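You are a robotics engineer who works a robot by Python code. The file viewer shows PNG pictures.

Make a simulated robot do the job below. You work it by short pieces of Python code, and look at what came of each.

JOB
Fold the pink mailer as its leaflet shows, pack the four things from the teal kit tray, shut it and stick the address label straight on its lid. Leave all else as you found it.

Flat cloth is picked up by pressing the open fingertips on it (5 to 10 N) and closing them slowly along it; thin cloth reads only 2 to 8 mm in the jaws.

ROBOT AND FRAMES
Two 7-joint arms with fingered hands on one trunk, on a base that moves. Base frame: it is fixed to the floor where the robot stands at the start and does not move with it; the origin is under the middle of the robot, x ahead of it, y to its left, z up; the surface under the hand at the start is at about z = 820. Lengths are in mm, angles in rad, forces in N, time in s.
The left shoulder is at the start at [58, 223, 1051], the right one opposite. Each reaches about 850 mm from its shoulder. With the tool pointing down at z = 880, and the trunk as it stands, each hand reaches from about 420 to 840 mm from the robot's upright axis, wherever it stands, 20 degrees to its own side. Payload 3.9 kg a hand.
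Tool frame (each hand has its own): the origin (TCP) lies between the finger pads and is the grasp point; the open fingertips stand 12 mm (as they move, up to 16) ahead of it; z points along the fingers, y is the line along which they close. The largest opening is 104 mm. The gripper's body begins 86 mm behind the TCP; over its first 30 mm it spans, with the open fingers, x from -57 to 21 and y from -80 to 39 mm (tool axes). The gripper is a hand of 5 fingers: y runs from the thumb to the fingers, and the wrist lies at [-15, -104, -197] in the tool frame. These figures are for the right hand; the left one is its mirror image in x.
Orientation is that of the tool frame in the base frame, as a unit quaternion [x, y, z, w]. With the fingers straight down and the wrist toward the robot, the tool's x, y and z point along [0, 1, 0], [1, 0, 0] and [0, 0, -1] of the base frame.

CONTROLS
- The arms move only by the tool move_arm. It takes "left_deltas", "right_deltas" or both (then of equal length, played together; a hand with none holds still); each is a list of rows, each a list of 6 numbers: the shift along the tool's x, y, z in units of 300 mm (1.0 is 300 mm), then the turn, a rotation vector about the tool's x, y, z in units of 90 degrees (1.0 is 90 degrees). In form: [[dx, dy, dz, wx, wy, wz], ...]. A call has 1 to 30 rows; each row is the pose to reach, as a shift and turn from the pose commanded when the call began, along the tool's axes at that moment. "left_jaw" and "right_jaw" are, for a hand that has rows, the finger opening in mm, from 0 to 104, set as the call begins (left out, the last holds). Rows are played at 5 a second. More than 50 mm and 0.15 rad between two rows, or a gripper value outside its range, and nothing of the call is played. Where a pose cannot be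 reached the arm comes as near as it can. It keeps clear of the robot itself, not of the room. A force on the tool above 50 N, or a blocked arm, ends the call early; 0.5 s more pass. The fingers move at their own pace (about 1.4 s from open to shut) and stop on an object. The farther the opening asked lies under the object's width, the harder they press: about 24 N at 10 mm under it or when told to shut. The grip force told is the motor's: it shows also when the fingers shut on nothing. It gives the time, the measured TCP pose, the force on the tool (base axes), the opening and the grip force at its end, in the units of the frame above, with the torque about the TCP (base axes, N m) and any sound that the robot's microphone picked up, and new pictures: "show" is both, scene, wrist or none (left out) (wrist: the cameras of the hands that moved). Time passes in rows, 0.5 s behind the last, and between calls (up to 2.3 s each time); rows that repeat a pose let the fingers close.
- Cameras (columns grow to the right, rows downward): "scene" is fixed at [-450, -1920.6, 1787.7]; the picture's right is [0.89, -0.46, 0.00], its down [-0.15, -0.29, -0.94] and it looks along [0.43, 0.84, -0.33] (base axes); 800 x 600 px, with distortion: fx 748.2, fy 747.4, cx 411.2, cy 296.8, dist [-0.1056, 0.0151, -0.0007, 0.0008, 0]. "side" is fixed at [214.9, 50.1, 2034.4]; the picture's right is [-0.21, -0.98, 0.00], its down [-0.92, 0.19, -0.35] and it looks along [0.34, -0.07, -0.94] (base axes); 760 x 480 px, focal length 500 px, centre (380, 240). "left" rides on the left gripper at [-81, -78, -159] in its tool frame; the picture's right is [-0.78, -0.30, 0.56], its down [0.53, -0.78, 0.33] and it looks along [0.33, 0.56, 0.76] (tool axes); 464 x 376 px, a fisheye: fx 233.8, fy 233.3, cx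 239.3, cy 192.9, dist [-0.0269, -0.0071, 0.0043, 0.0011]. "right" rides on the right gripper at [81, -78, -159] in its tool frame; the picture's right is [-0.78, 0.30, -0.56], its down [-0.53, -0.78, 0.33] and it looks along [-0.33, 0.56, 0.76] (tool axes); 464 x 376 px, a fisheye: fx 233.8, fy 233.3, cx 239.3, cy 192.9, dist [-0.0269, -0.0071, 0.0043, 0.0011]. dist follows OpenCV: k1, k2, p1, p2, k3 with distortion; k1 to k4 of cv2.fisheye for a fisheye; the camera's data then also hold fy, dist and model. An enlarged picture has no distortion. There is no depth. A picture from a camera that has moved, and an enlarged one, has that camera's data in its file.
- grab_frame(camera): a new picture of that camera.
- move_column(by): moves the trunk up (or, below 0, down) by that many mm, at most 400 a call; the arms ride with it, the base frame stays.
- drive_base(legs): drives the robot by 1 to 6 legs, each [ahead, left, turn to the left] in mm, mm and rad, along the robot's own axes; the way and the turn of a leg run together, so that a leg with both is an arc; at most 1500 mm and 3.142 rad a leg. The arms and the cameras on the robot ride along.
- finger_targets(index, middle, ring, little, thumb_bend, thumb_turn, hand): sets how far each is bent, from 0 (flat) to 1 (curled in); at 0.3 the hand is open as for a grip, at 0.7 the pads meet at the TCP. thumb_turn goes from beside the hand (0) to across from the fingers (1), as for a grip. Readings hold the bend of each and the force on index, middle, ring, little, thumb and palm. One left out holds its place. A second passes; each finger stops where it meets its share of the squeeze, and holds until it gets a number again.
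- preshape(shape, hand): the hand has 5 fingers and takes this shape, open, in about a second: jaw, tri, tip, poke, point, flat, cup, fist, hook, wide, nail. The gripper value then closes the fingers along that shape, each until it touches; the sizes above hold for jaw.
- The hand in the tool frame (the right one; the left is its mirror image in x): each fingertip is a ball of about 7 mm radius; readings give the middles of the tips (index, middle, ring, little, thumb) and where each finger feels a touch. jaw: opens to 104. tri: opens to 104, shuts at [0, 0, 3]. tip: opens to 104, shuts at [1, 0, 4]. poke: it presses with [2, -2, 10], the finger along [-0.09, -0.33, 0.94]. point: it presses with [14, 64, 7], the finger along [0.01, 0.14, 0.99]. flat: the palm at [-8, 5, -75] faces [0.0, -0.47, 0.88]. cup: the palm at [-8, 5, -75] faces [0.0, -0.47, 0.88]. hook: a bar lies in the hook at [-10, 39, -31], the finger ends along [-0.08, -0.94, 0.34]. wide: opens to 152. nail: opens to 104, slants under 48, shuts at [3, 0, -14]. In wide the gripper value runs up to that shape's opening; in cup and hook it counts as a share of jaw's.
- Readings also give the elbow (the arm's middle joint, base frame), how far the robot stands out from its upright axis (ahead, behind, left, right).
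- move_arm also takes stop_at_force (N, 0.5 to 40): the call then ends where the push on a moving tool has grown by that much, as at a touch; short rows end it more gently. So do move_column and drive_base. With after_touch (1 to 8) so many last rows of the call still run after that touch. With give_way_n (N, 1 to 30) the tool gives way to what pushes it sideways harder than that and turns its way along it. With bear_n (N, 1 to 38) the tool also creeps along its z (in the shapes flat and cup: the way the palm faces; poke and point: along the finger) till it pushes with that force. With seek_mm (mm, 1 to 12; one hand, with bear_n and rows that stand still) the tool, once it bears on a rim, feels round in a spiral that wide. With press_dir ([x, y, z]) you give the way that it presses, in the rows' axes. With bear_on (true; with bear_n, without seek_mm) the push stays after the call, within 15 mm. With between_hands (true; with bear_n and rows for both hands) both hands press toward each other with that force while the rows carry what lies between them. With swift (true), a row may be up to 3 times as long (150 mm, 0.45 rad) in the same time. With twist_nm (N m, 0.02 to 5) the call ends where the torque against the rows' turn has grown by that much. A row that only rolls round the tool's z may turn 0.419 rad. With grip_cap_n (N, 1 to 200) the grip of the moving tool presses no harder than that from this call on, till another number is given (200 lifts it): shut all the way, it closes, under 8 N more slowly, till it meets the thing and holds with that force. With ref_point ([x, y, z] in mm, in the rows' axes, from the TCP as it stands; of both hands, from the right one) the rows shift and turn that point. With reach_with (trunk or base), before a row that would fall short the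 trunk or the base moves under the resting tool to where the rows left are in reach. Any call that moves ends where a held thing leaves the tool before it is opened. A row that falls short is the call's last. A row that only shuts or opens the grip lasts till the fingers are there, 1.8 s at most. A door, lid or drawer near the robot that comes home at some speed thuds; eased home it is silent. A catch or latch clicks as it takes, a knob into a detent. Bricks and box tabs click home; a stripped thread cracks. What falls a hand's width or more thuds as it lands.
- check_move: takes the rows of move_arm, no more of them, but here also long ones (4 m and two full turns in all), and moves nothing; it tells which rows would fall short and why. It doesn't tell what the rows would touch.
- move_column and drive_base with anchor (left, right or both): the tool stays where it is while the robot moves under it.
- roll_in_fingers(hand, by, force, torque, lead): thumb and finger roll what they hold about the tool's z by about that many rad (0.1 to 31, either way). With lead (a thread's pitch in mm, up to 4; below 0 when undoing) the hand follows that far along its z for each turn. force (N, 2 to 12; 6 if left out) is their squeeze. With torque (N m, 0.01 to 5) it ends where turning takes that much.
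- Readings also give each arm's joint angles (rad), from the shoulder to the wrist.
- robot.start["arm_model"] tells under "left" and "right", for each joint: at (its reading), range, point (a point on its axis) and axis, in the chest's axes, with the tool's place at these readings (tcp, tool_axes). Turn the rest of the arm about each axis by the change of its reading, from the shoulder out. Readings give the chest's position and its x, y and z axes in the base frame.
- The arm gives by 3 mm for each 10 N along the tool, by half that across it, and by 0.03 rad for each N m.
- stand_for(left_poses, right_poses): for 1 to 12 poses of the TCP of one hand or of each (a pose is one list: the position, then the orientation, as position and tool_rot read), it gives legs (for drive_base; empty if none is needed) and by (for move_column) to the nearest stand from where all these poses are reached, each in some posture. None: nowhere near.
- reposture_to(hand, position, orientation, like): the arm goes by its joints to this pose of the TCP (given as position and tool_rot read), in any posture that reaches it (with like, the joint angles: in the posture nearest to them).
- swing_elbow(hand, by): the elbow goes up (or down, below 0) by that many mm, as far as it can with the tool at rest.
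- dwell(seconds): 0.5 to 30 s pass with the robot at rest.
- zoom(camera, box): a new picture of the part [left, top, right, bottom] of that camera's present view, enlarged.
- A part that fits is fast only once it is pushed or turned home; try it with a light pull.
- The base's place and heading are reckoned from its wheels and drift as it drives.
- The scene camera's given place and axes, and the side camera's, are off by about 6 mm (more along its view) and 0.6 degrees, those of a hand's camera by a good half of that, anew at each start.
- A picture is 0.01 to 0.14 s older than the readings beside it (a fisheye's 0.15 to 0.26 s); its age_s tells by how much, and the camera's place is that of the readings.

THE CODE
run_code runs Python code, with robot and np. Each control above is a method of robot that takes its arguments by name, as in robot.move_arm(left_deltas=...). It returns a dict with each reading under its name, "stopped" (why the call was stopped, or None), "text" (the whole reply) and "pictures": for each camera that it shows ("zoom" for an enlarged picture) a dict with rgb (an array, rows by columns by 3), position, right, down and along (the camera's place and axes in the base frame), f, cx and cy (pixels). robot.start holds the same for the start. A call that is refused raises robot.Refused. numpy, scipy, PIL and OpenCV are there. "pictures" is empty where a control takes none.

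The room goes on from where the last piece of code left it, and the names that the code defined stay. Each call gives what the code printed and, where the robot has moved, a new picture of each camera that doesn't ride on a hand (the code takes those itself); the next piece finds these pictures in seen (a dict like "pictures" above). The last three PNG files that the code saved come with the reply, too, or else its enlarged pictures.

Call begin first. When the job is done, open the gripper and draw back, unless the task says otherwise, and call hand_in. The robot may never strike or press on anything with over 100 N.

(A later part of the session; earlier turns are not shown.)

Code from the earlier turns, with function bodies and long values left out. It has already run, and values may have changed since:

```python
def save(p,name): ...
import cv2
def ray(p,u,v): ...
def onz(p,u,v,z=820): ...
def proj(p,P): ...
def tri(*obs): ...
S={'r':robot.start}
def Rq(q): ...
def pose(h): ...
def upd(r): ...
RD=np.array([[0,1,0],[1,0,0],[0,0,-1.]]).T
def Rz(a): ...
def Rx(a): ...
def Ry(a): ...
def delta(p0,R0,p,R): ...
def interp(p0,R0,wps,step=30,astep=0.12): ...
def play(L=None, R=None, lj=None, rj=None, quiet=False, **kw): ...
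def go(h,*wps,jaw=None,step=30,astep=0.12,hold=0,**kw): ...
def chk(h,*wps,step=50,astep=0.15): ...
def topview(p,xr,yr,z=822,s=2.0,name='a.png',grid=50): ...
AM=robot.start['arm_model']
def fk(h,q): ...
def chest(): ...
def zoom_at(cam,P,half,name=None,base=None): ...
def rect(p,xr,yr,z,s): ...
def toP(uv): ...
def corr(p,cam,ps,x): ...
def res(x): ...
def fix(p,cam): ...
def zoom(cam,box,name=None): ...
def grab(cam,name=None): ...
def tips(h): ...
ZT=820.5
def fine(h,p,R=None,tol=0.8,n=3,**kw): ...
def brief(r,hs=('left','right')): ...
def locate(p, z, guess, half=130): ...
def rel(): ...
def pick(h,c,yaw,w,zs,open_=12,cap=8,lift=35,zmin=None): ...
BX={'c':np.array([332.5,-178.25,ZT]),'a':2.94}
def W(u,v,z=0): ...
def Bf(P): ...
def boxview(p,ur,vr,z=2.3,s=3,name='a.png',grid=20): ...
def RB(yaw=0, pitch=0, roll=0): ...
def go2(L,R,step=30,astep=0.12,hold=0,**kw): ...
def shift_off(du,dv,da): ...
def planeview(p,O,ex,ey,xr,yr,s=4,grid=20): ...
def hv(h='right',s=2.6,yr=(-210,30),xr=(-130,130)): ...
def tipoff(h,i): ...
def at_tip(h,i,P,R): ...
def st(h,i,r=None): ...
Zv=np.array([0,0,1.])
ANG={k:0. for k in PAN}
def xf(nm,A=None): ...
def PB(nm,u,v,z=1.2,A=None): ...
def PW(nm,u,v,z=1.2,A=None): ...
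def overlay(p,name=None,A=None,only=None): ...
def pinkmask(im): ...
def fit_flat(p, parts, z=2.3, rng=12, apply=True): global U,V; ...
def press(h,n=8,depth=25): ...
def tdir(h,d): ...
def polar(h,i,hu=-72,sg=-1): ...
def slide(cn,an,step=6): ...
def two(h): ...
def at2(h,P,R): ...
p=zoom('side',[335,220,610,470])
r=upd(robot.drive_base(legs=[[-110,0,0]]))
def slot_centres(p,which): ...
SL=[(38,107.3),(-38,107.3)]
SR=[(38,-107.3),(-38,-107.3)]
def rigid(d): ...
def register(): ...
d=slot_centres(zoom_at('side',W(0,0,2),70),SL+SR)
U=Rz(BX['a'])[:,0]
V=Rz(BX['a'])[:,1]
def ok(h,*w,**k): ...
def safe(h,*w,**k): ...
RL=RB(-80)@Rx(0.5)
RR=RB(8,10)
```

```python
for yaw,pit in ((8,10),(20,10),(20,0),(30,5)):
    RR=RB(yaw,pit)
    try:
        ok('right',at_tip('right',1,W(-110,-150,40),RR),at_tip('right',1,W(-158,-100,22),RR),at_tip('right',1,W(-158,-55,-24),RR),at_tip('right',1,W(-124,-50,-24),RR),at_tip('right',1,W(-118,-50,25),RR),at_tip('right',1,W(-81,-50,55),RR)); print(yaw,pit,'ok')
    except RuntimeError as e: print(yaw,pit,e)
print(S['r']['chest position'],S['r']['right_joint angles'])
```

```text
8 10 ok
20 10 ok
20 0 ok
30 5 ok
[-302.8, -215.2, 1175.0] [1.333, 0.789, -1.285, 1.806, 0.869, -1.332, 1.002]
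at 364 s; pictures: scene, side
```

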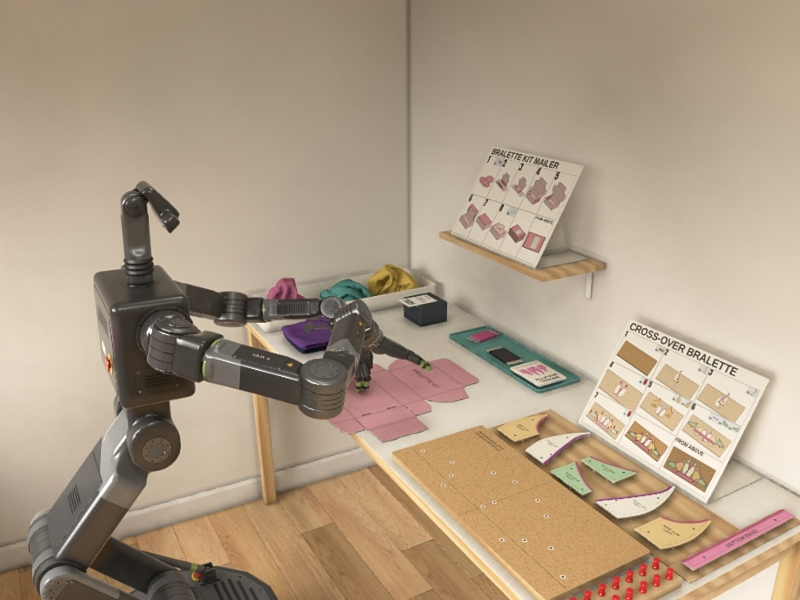

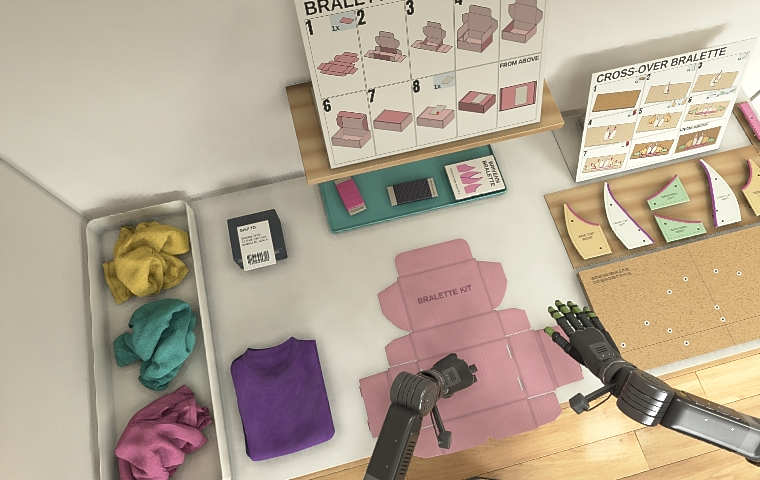

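```python
RR=RB(15,8)
safe('right',at_tip('right',1,W(-110,-150,40),RR),at_tip('right',1,W(-158,-100,22),RR),at_tip('right',1,W(-158,-55,-24),RR),at_tip('right',1,W(-124,-50,-24),RR),step=15,hold=1)
print(np.round(Bf(tips('right')),1).tolist())
def arcF(th,r=52,v=-50,off=9): t=np.radians(th); return W(-72-r*np.cos(t)-off*np.sin(t),v,1.2+r*np.sin(t)-off*np.cos(t))
def Fb(h): return np.array(S['r'].get(h+'_mean force',S['r'][h+'_force']))@Rz(BX['a'])
def foldF(ths):
  for th in ths:
    r=go('right',at_tip('right',1,arcF(th),RR),step=4,hold=2,quiet=True); b=Bf(tips('right')[1]); F=Fb('right')
    print(th,np.round(b,1),np.round(F,1),r['right_finger forces'],'M',round((-F[0]*(b[2]-1.2)+F[2]*(b[0]+72))/1000,3),r['stopped'])
    if r['stopped'] or np.linalg.norm(F)>12: break
foldF((0,10,20,30,40,50,60))
overlay(zoom_at('scene',W(-60,-50,20),55),'a.png',dict(ANG,F=60)); overlay(zoom_at('side',W(-40,0,20),100),'b.png',dict(ANG,F=60));
```

```text
[[-140.5, -28.9, -18.5], [-124.3, -48.3, -23.1], [-128.6, -71.6, -20.2], [-144.0, -98.3, -9.0], [-189.3, -11.4, -1.9]]
0 [-125.   -48.6   -9.4] [-2.5  0.2 -1.9] [0.0, 2.3, 0.8, 0.0, 0.0, 0.0] M 0.074 None
10 [-122.7  -51.6    1.7] [-1.8  0.9 -3.3] [0.1, 2.2, 0.9, 0.1, 0.1, 0.0] M 0.169 None
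20 [-127.4  -52.8    2.8] [-1.   0.  -3.1] [0.0, 0.1, 3.3, 0.0, 0.0, 0.0] M 0.176 None
30 [-122.   -50.5   20.7] [-2.2 -1.3 -3.2] [0.1, 0.0, 3.8, 0.0, 0.1, 0.0] M 0.205 None
40 [-117.4  -49.6   28.4] [-2.  -1.3 -4.4] [0.1, 0.1, 4.7, 0.1, 0.0, 0.0] M 0.257 None
50 [-112.4  -48.    35.7] [-2.4 -0.3 -3.9] [0.0, 0.0, 4.2, 0.1, 0.1, 0.0] M 0.241 None
60 [-107.3  -50.    41. ] [-3.   0.7 -3.8] [0.0, 0.0, 4.8, 0.0, 0.0, 0.0] M 0.251 None
at 382 s; pictures: scene, side, a.png, b.png
```

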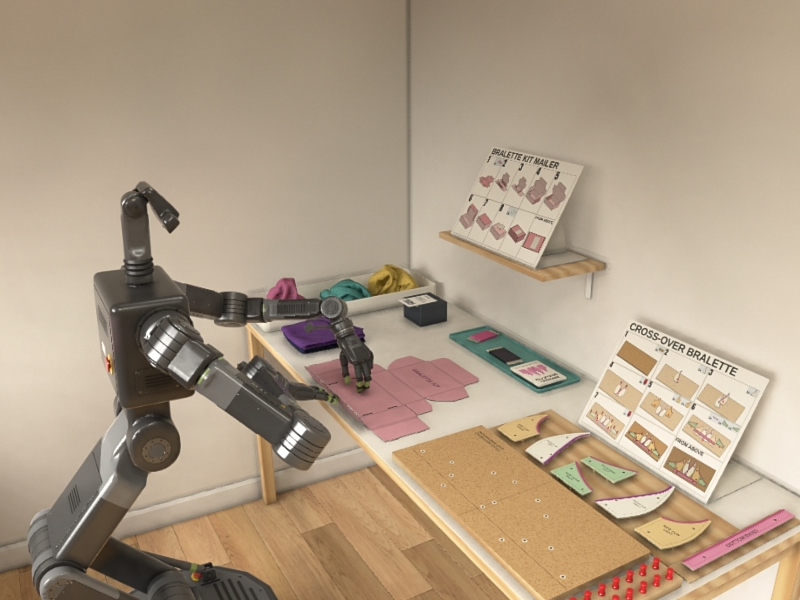

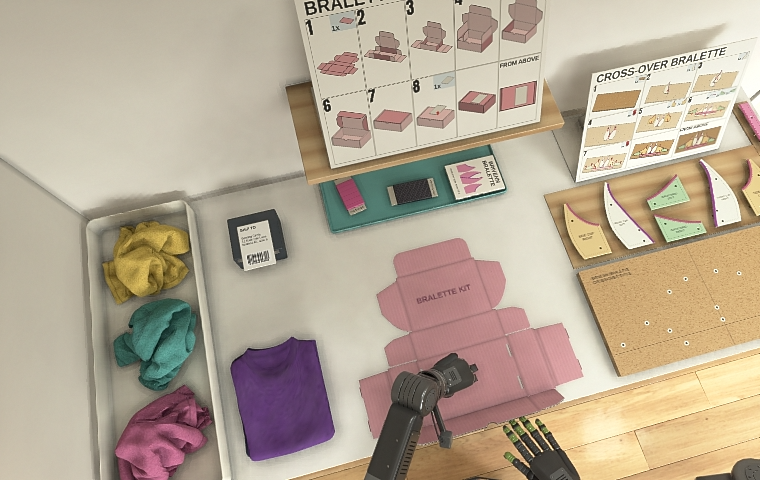

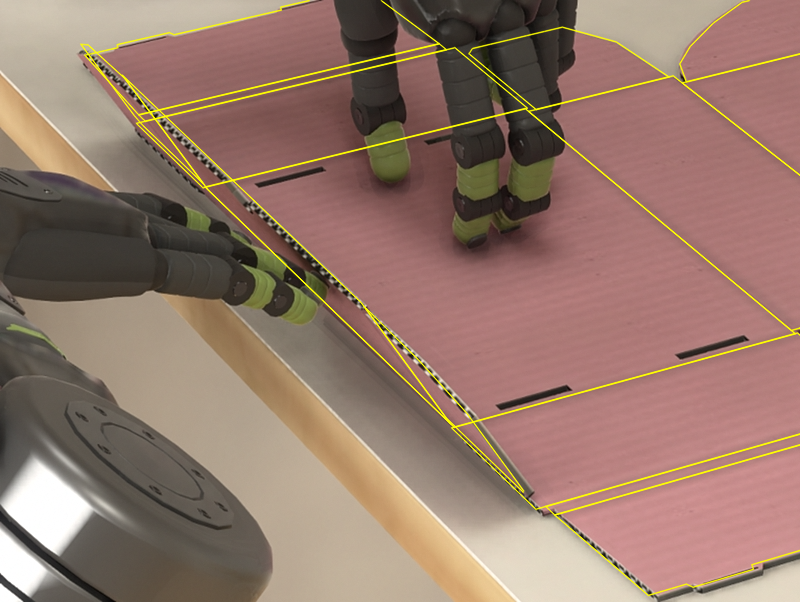

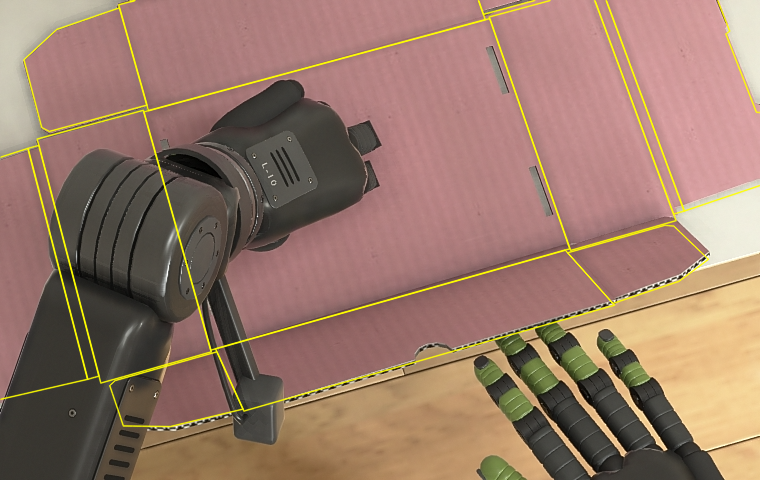

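```python
foldF((70,80,90,100)); print(S['r']['right_elbow'])
overlay(zoom_at('side',W(-40,0,20),100),'a.png',dict(ANG,F=100))
foldF((90,80,70,60,50))
p=zoom('side',[335,220,610,470]); fit_flat(p,['L','R','lid','slots'],rng=8)
overlay(zoom_at('side',W(-40,0,20),100),'b.png',dict(ANG,F=70));overlay(zoom_at('scene',W(-60,-50,20),55),'c.png',dict(ANG,F=70));
```

```text
70 [-96.2 -50.5  48.8] [-2.8 -0.1 -2.8] [0.1, 0.0, 3.8, 0.0, 0.0, 0.1] M 0.2 None
80 [-91.4 -50.7  49.3] [-3.   0.  -2.3] [0.1, 0.0, 3.4, 0.0, 0.1, 0.0] M 0.189 None
90 [-81.7 -47.7  62.1] [-3.6 -0.8  0.5] [0.0, 3.3, 0.1, 0.0, 0.0, 0.0] M 0.216 None
100 [-66.6 -48.1  58.4] [-2.8 -0.   1.4] [0.1, 2.7, 0.0, 0.0, 0.0, 0.0] M 0.169 None
[-33.4, -612.8, 1001.7]
90 [-85.2 -53.5  43.8] [-1.6 -0.8 -0.5] [0.0, 2.0, 0.0, 0.0, 0.0, 0.0] M 0.076 None
80 [-86.2 -46.9  55.4] [-1.6  0.2 -0.8] [0.1, 2.5, 0.1, 0.1, 0.0, 0.0] M 0.098 None
70 [-99.  -52.   46.8] [-0.  -0.2 -0.1] [0.0, 0.0, 0.0, 0.0, 0.0, 0.0] M 0.005 None
60 [-105.7  -48.6   42.3] [0.1 0.1 0.5] [0.0, 0.1, 0.1, 0.0, 0.0, 0.0] M -0.021 None
50 [-112.1  -50.2   35.1] [-0.2 -0.1 -0. ] [0.0, 0.0, 0.1, 0.0, 0.0, 0.0] M 0.008 None
fit shift [ 2.5  -0.35  1.17] n 57 med res 0.21 -> {'c': array([ 272.68, -179.43,  820.5 ]), 'a': np.float64(4.377746360255711)}
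at 397 s; pictures: scene, side, a.png, b.png, c.png
```

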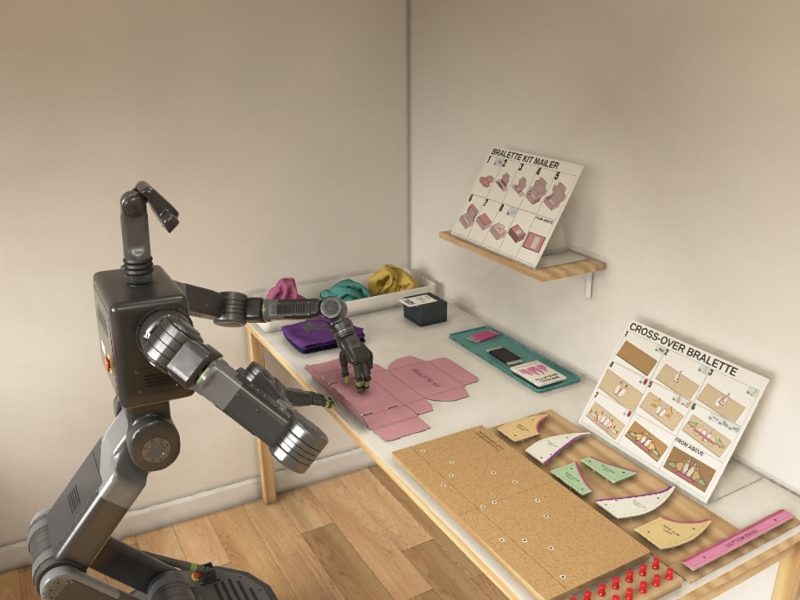

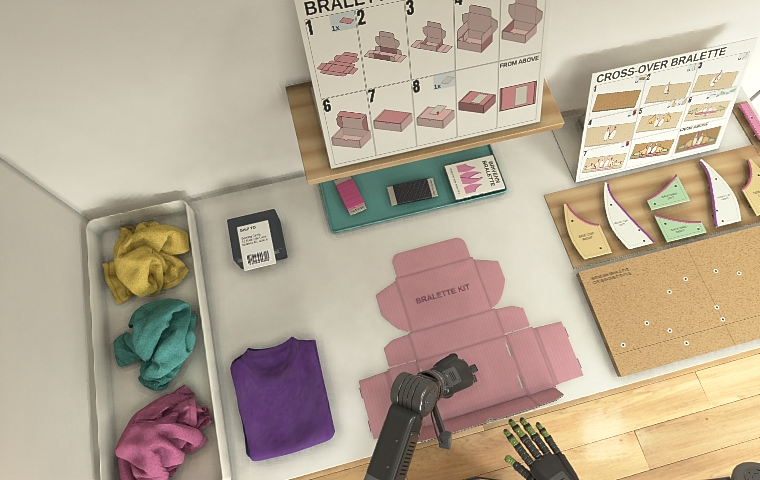

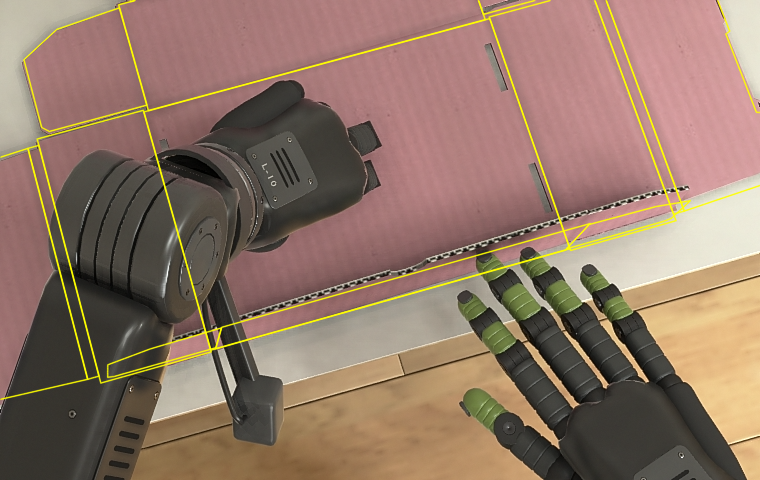

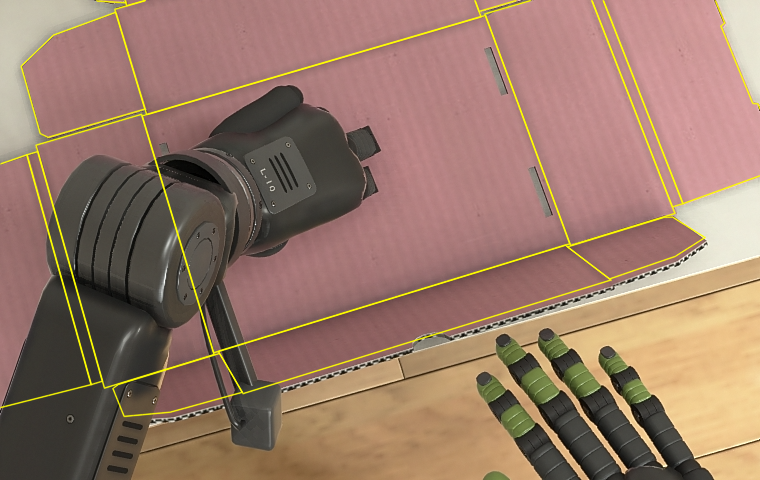

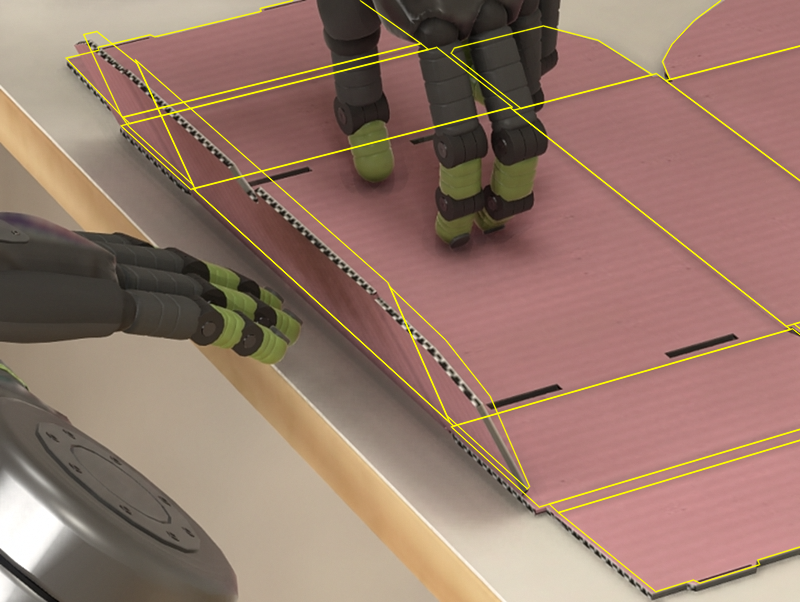

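```python
FLAT={'right':np.array([-11.5,106,-18.7]),'left':np.array([11.5,106,-18.7])}
def at(off,P,R): return (np.array(P)-R@np.array(off),R)
safe('left',pose('left')[0]+Zv*14,step=5); RL=RB(-80)@Rx(0.5); safe('left',(W(38,45,25),RL),step=15,hold=1); press('left',18)
RR=RB(10,0)
def foldF(ths,r=50):
  for th in ths:
    rr=go('right',at(FLAT['right'],arcF(th,r,-42),RR),step=4,hold=2,quiet=True); b=Bf(tips('right')[1]); F=Fb('right')
    a=np.degrees(np.arctan2(b[2]-1.2,-(b[0]+72))+np.arcsin(9/np.hypot(b[2]-1.2,b[0]+72)))
    print(th,round(a),np.round(b,1),np.round(F,1),rr['right_finger forces'],'M',round((-F[0]*(b[2]-1.2)+F[2]*(b[0]+72))/1000,3),rr['stopped'])
    if rr['stopped'] or np.linalg.norm(F)>12: break
foldF((55,70,85,100,112,122,130))
overlay(zoom_at('side',W(-20,0,20),100),'a.png',dict(ANG,F=128));overlay(zoom_at('scene',W(-40,-50,20),55),'b.png',dict(ANG,F=128));
```

```text
left p [ 307.1 -134.2  835.2] q [ 0.992  0.125  0.004 -0.001] F [-0.6  2.1 15.7] w 50.7 g 0.0 ff [5.5, 3.3, 0.0, 0.1, 8.7, 0.1]
tips [[35.2, 9.8, 11.0], [50.5, 12.4, 10.3], [61.0, 53.5, 70.1], [70.9, 56.5, 77.1], [31.7, 76.2, 11.2]]
55 57 [-107.4  -41.2   38.9] [-0.  -0.2  0. ] [0.0, 0.1, 0.0, 0.1, 0.1, 0.1] M 0.0 None
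70 67 [-100.4  -42.8   44.6] [-0.5 -0.4 -0.6] [0.0, 1.0, 0.1, 0.0, 0.1, 0.0] M 0.038 None
85 85 [-85.4 -40.9  50.2] [-2.3 -0.8 -0.4] [0.0, 2.7, 0.0, 0.0, 0.1, 0.0] M 0.116 None
100 99 [-72.2 -38.8  54.7] [-3.2  0.3 -0.5] [0.0, 2.6, 0.0, 0.0, 0.0, 0.0] M 0.172 None
112 110 [-63.2 -38.6  53.1] [-3.5  0.7  0. ] [0.1, 3.5, 0.0, 0.0, 0.0, 0.0] M 0.184 None
122 124 [-51.  -40.5  48.4] [-3.5  1.   0.9] [0.1, 4.4, 0.1, 0.0, 0.0, 0.0] M 0.186 None
130 127 [-44.2 -43.3  53.7] [-2.4  0.2  2.7] [0.0, 3.7, 0.1, 0.0, 0.0, 0.0] M 0.2 None
at 414 s; pictures: scene, side, a.png, b.png
```

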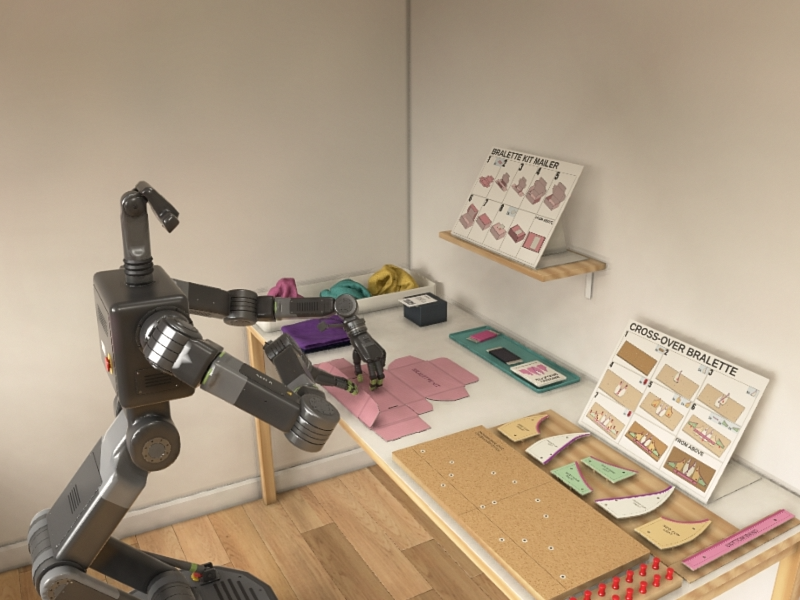

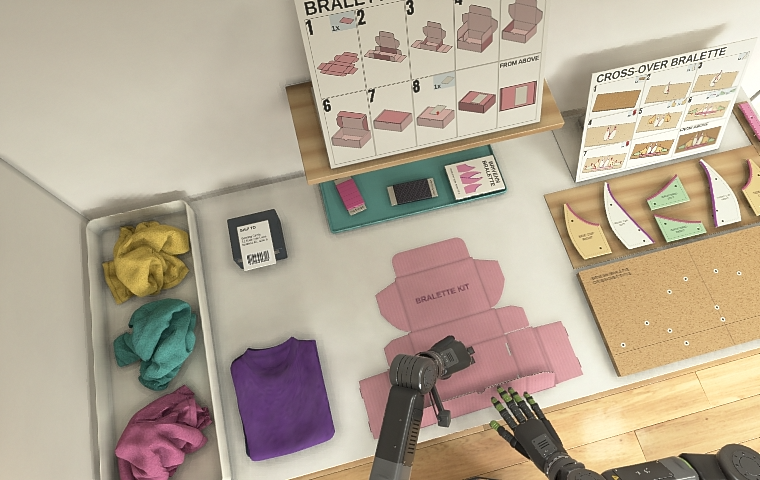

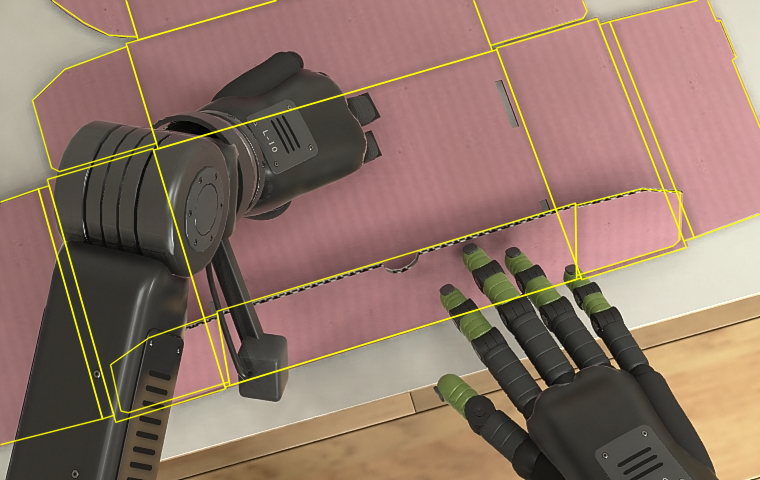

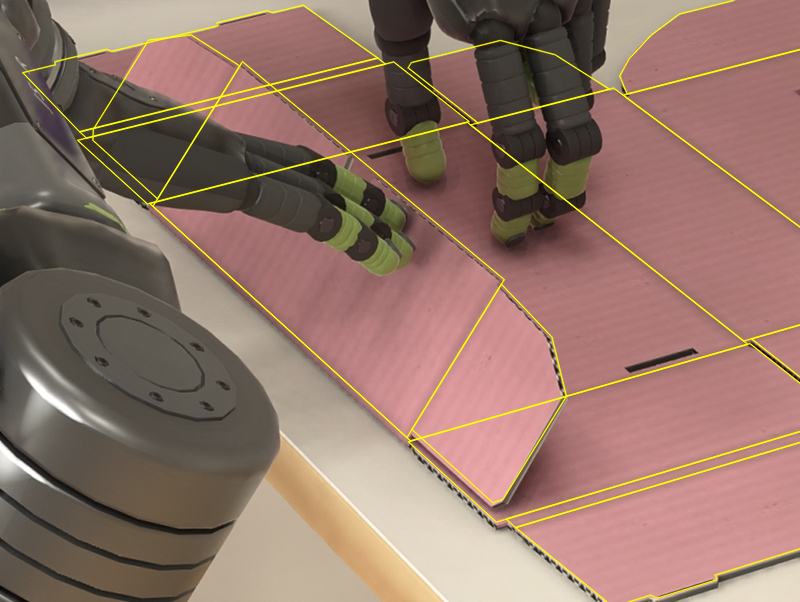

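```python
safe('right',*[at(FLAT['right'],arcF(th,50,-42),RR) for th in (115,100,85,70)],at(FLAT['right'],W(-125,-90,45),RB(25,0)),step=8)
def ang_fit(p,panel,edge,rng=(0,150),A=None,key=None):
    # angle at which the dark flute edge / strongest dark line lies on the model edge
    g=cv2.GaussianBlur(pinkmask(p['rgb']).astype(np.float32),(0,0),1.0); best=[]; key=key or panel
    for a in np.arange(rng[0],rng[1],0.5):
        AA=dict(A or ANG); AA[key]=a
        P=np.array([PW(panel,*q,1.2,AA) for q in np.linspace(edge[0],edge[1],40)]); uv=proj(p,P).astype(np.float32)
        best.append((float(np.mean(cv2.remap(g,uv[None,:,0],uv[None,:,1],cv2.INTER_LINEAR))),a))
    return min(best)
p=zoom_at('side',W(-20,0,20),100); d=slot_centres(p,SL+SR); print({k:np.round(v-k,1).tolist() for k,v in d.items()})
ps=zoom_at('scene',W(-40,-50,20),55)
print(ang_fit(ps,'F',((-140,-20),(-140,-105)),(70,120)))
overlay(p,'a.png',dict(ANG,F=88));overlay(ps,'b.png',dict(ANG,F=88));
```

```text
{(38, -107.3): [0.2, -0.0], (-38, -107.3): [0.6, -0.3]}
(0.036329708993434906, np.float64(88.5))
at 418 s; pictures: scene, side, a.png, b.png
```

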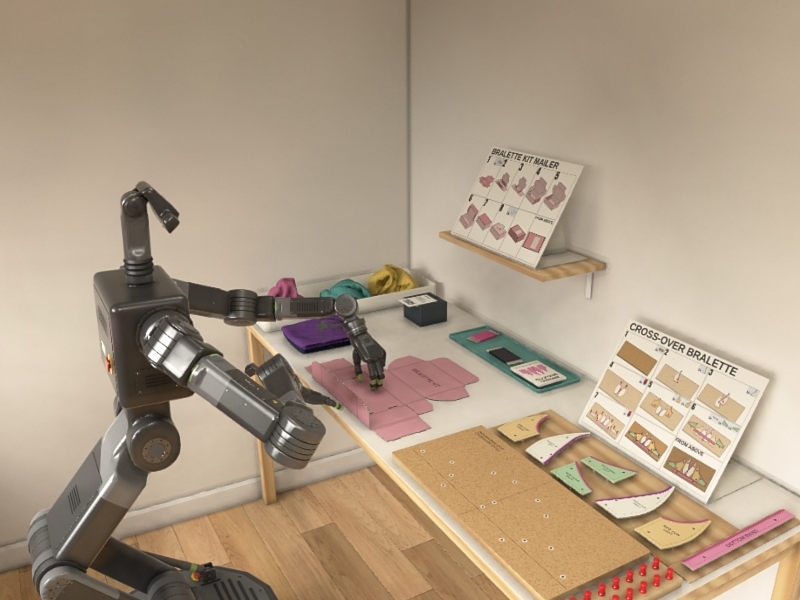

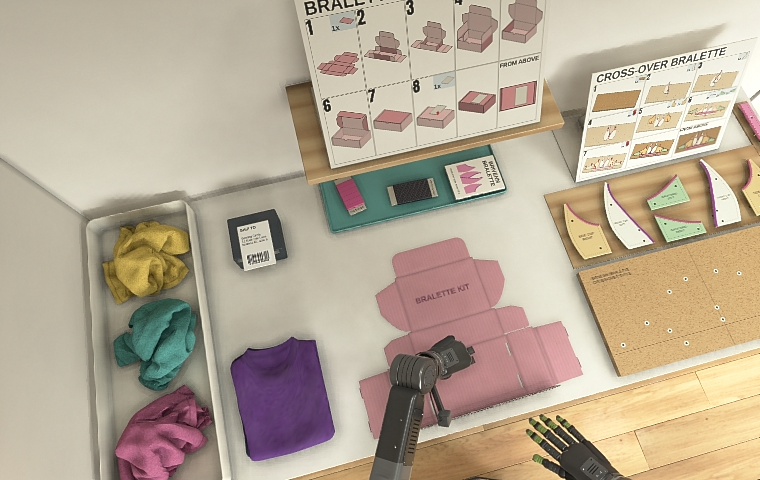

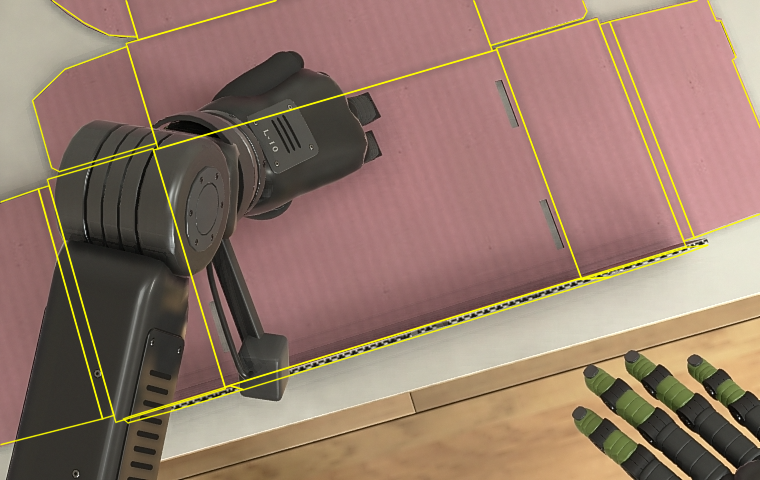

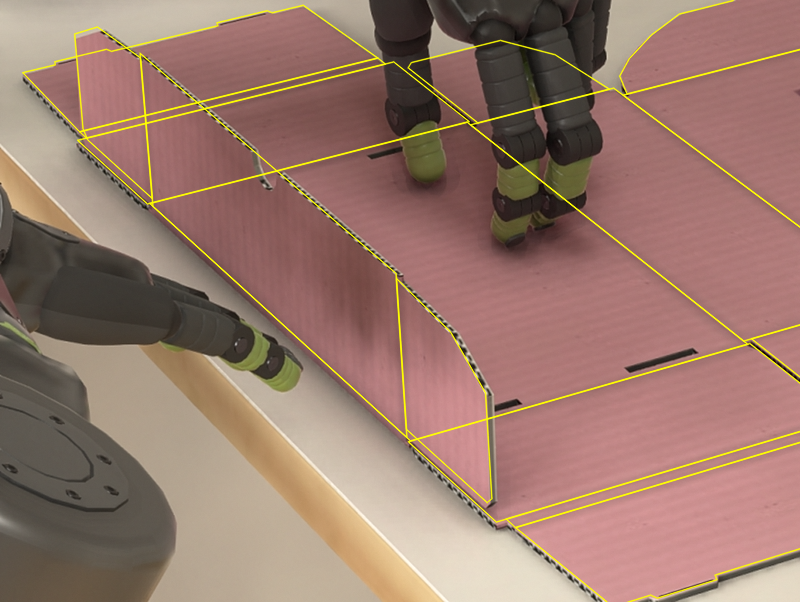

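```python
ANG['F']=88.5
def ik(h,p,R,q0,c,C,it=60):
    m=AM[h]; lo,hi=np.array(m['range']).T; q=np.array(q0,float); pt=C.T@(p-c); Rt=C.T@R
    A0=np.array(m['axis']); A0/=np.linalg.norm(A0,axis=1)[:,None]; P0=np.array(m['point']); mid=(lo+hi)/2
    for k in range(it):
        Rr=np.eye(3); t=np.zeros(3); ax=[];pts=[]
        for i in range(7):
            ax.append(Rr@A0[i]); pts.append(Rr@P0[i]+t)
            Ri=cv2.Rodrigues(A0[i]*(q[i]-m['at'][i]))[0]; t=t+Rr@(P0[i]-Ri@P0[i]); Rr=Rr@Ri
        pp=Rr@np.array(m['tcp'])+t; RR_=Rr@np.array(m['tool_axes']).T
        e=np.r_[(pt-pp)/300,cv2.Rodrigues(Rt@RR_.T)[0].ravel()]
        J=np.array([np.r_[np.cross(a,pp-b)/300,a] for a,b in zip(ax,pts)]).T
        Ji=J.T@np.linalg.inv(J@J.T+0.002*np.eye(6)); x=(q-mid)/((hi-lo)/2)
        dq=Ji@e-(np.eye(7)-Ji@J)@(x**7)*0.25; dq*=min(1,0.35/max(abs(dq).max(),1e-9))
        q=np.clip(q+dq,lo,hi)
        if np.linalg.norm(e)<0.004 and abs(dq).max()<0.01: break
    return q,np.linalg.norm(e[:3])*300+np.linalg.norm(e[3:])*100,float(np.min(np.minimum(q-lo,hi-q))),np.array(pts)@C.T+c
def chest_for(u,v,hd,z):
    t=(z-1056)/119; pit=9.7-7.2*t; fx=23-41*t
    Rr=Rz(BX['a']+hd); return W(u,v,0)*[1,1,0]+Rr@[fx,0,z],Rr@Ry(pit)
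Q0={'left':[1.6,0.85,-0.9,1.7,1.1,-1.5,0.8],'right':[1.6,0.85,-0.9,1.7,1.1,-1.5,0.8]}
def evalst(st_,PL,PR):
    c,C=chest_for(*st_); out=[]
    for h,PP in (('left',PL),('right',PR)):
        q=Q0[h]
        for p,R in PP:
            q,e,mg,pts=ik(h,p,R,q,c,C); out.append(round(mg,2) if e<4 else -round(e))
    return out
def arcB(th,r,v,off=9): t=np.radians(th); return W(72+r*np.cos(t)+off*np.sin(t),v,1.2+r*np.sin(t)-off*np.cos(t))
PL=[(W(-72,40,48),RB(0)),(W(-72,40,125),RB(0)),(W(-10,45,14),RB(-60))]
PR=[at(FLAT['right'],W(200,-190,11),RB(95,20)),at(FLAT['right'],W(200,-85,11),RB(95,20)),at(FLAT['right'],arcB(45,130,-85),RB(100,10)),at(FLAT['right'],arcB(80,130,-85),RB(105,5)),at(FLAT['right'],arcB(90,55,-70),RB(110,-5)),at(FLAT['right'],arcB(128,55,-70),RB(110,-5))]
for s_ in [(-400,0,0,1056),(-400,-60,0,1100),(-370,-100,10,1100),(-380,-180,25,1100),(-340,-200,25,1150),(-340,-250,35,1175),(-330,-130,10,1175),(-300,-300,45,1175)]:
    print(s_,evalst(s_,PL,PR))
```

```text
(-400, 0, 0, 1056) [0.0, 0.06, 0.24, 0.26, 0.47, 0.36, 0.35, 0.4, 0.46]
(-400, -60, 0, 1100) [-37, -31, 0.28, 0.35, 0.56, 0.46, 0.41, 0.45, 0.5]
(-370, -100, 10, 1100) [-49, -43, 0.31, 0.61, 0.77, 0.62, 0.54, 0.54, 0.59]
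(-380, -180, 25, 1100) [0.09, 0.09, 0.62, 0.71, 0.92, 0.75, 0.65, 0.6, 0.52]
(-340, -200, 25, 1150) [0.05, 0.01, 0.61, 0.74, 0.95, 0.84, 0.6, 0.63, 0.5]
(-340, -250, 35, 1175) [0.29, 0.23, 0.93, 0.76, 1.0, 0.8, 0.56, 0.61, 0.5]
(-330, -130, 10, 1175) [-45, -90, 0.36, 0.74, 0.88, 0.78, 0.71, 0.69, 0.67]
(-300, -300, 45, 1175) [0.39, 0.33, 0.81, 0.75, 0.8, 0.56, 0.35, 0.43, 0.34]
at 418 s; pictures: none, as the robot has not moved
```

```python
def rob(): return np.array(S['r']['robot x, y, heading'])
def RP(x,y,z):
    b=rob(); return np.array([b[0],b[1],0])+Rz(np.degrees(b[2]))@np.array([x,y,z],float)
def RRo(yaw=0,pitch=0): return Rz(np.degrees(rob()[2])+yaw)@Ry(-pitch)@RD
def drive_to(u,v,hd):
    b=rob(); t=W(u,v,0); d=Rz(-np.degrees(b[2]))@np.array([t[0]-b[0],t[1]-b[1],0]); dh=np.radians(BX['a']+hd)-b[2]
    legs=[[float(d[0]),float(d[1]),0]]+([[0,0,float(dh)]] if abs(dh)>0.01 else [])
    r=upd(robot.drive_base(legs=legs)); print('robot',r['robot x, y, heading'],Bf([*rob()[:2],ZT]),r['stopped']); return r
safe('left',pose('left')[0]+Zv*110,step=15); safe('left',(RP(470,200,990),RRo(-10)))
safe('right',at(FLAT['right'],W(-110,-200,120),RB(40,0)),(RP(440,-280,1000),RRo(20)))
drive_to(-340,-250,35)
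go2([(W(-20,170,150),RB(0))],[(W(-10,-230,150),RB(35))],hold=2)
ds=slot_centres(zoom_at('side',W(0,0,2),70),SL+SR); print({k:np.round(v-k,1).tolist() for k,v in ds.items()})
x=register()
```

```text
robot [-41.1, -452.9, 0.696] [-333.739 -248.721    0.   ] None
left p [238.9 -12.3 970.1] q [0.68  0.733 0.001 0.001] F [-0.1  0.4  0.1] w 50.0 g 0.0 ff [0.0, 0.0, 0.0, 0.1, 0.0, 0.1]
right p [ 372.6 -397.1  984.3] q [ 0.348  0.937 -0.003 -0.001] F [-0.8 -0.4 -0.2] w 95.7 g 0.0 ff [0.0, 0.0, 0.0, 0.1, 0.0, 0.0]
right hand out of reach, approached as far as the arm can: row 4 (row 4: joint 4 at its end (1 is at the shoulder); short by 10.0 mm and 0.017 rad)
{(38, 107.3): [-0.7, -0.4], (-38, 107.3): [-0.4, -0.8], (38, -107.3): [0.2, -0.1], (-38, -107.3): [0.3, -0.4]}
{(38, 107.3): [-7.1, 2.6], (-38, 107.3): [-6.2, 1.7], (-38, -107.3): [-2.7, 0.9]}
hand cams [-4.677  1.964  1.051]
at 432 s; pictures: scene, side, 540_zoom.png, 542_zoom.png, 544_zoom.png
```

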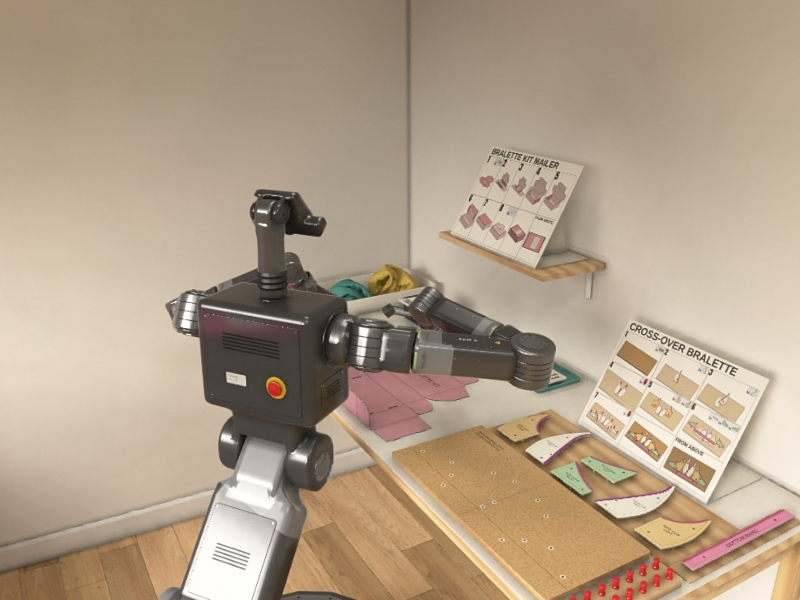

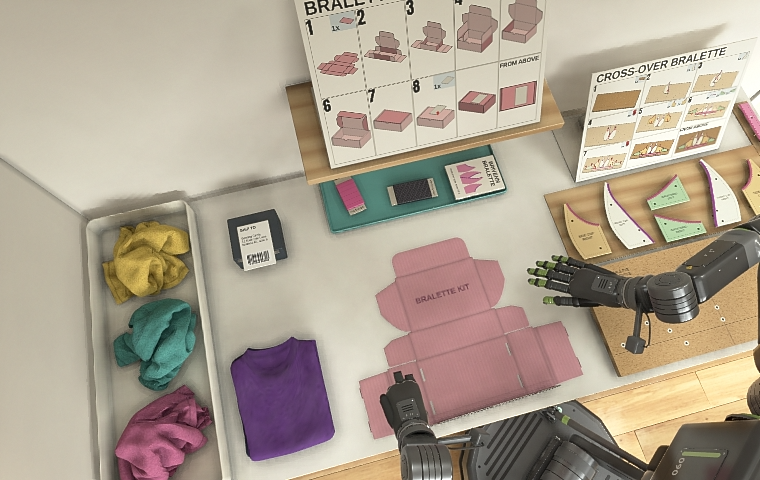

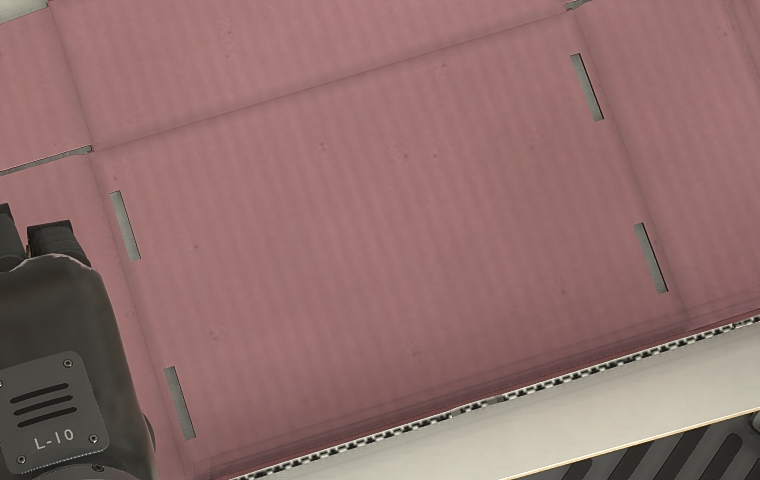

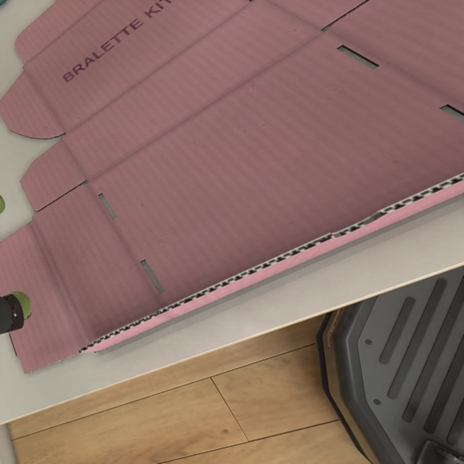

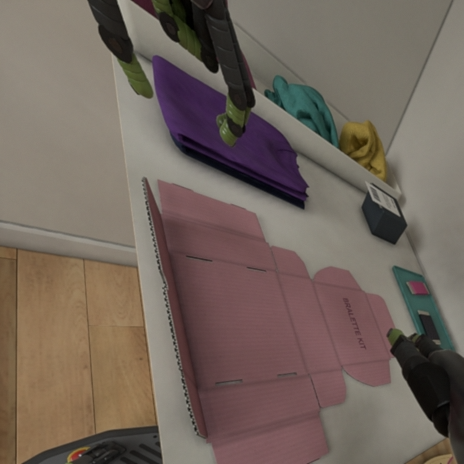

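```python
def setUV():
    global U,V; U=Rz(BX['a'])[:,0]; V=Rz(BX['a'])[:,1]
def move_bx(x): BX['c']=W(x[0],x[1],0); BX['a']+=x[2]; setUV()
xs=rigid(ds); move_bx(xs); shift_off(*(x-xs)); setUV()
safe('right',at(FLAT['right'],W(175,-215,70),RB(95,15)))
RL=RB(0)
safe('left',(W(-73,45,120),RL),jaw=40,hold=1); safe('left',(W(-73,45,50),RL),step=12); fine('left',W(-73,45,50),RL)
r=go('left',pose('left')[0],jaw=0,hold=8,grip_cap_n=12); print(np.round(Bf(tips('left'))[[0,1,4]],1).tolist())
overlay(zoom_at('left',W(-72,45,40),80),'a.png'); overlay(zoom_at('right',W(0,0,30),110),'b.png');
```

```text
left fine err [-1.2  0.9  0.9]
left p [ 189.9 -139.1  871.3] q [0.673 0.74  0.003 0.002] F [ 0.1 -0.   0.1] w 0.0 g 11.6 ff [3.9, 6.8, 0.0, 0.0, 10.7, 0.1]
[[-68.9, 37.8, 47.4], [-68.8, 56.7, 46.2], [-82.1, 47.2, 48.1]]
at 443 s; pictures: scene, side, a.png, b.png
```

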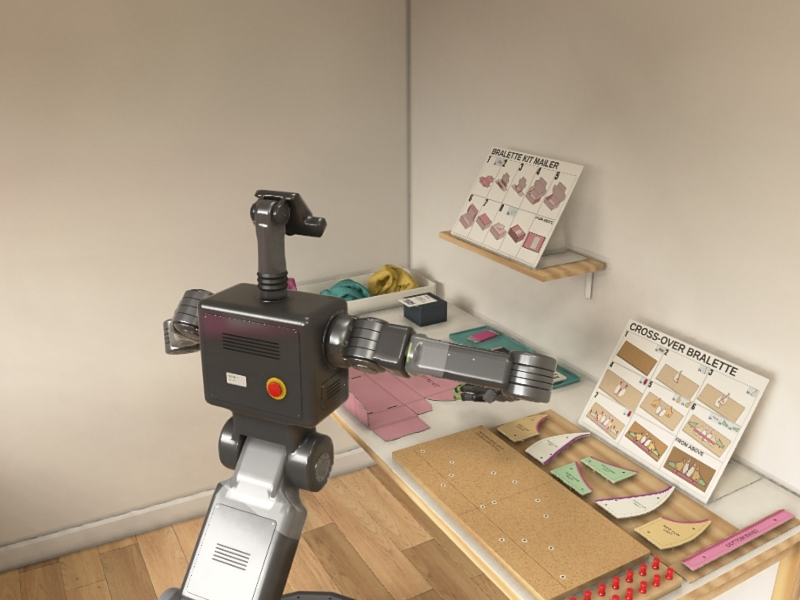

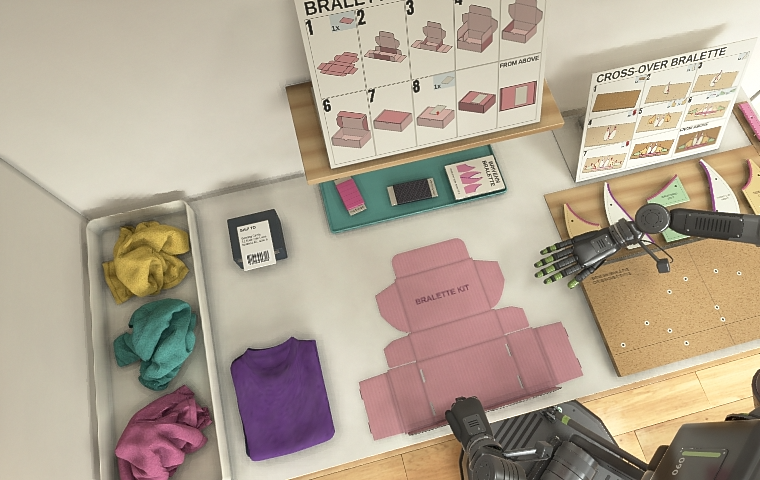

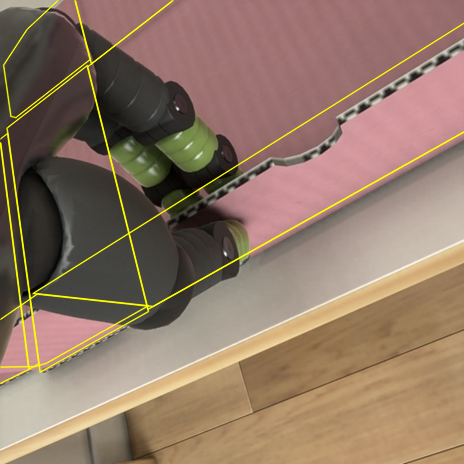

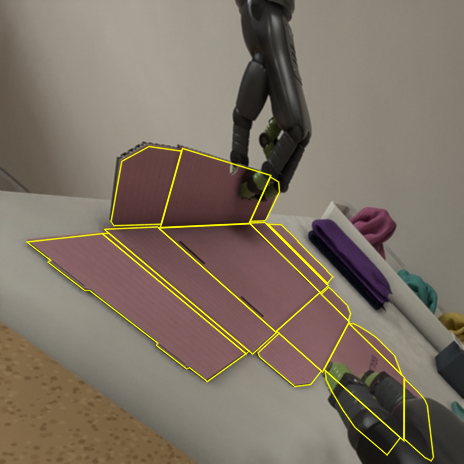

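```python
PIN0=pose('left'); p0=PIN0[0]
r=safe('left',(p0+Zv*55+U*14,RB(0,-13)),step=6,hold=2); brief(r,['left']); zoom_at('right',W(60,-100,30),110,'a.png')
r=safe('left',(p0+Zv*112+U*34,RB(0,-22)),step=6,hold=2); brief(r,['left']); zoom_at('right',W(100,-100,30),110,'b.png'); zoom('scene',[340,330,520,450],'c.png');
```

```text
left p [ 205.5 -138.2  925.4] q [ 0.67   0.734 -0.085 -0.078] F [-0.1  0.2 -0.9] w 0.0 g 12.3 ff [4.5, 6.3, 0.0, 0.1, 10.7, 0.0]
left p [ 224.  -134.5  984. ] q [ 0.661  0.726 -0.14  -0.127] F [-0.   0.3 -0.4] w 0.0 g 12.0 ff [4.3, 6.7, 0.0, 0.0, 10.8, 0.0]
at 448 s; pictures: scene, side, a.png, b.png, c.png
```

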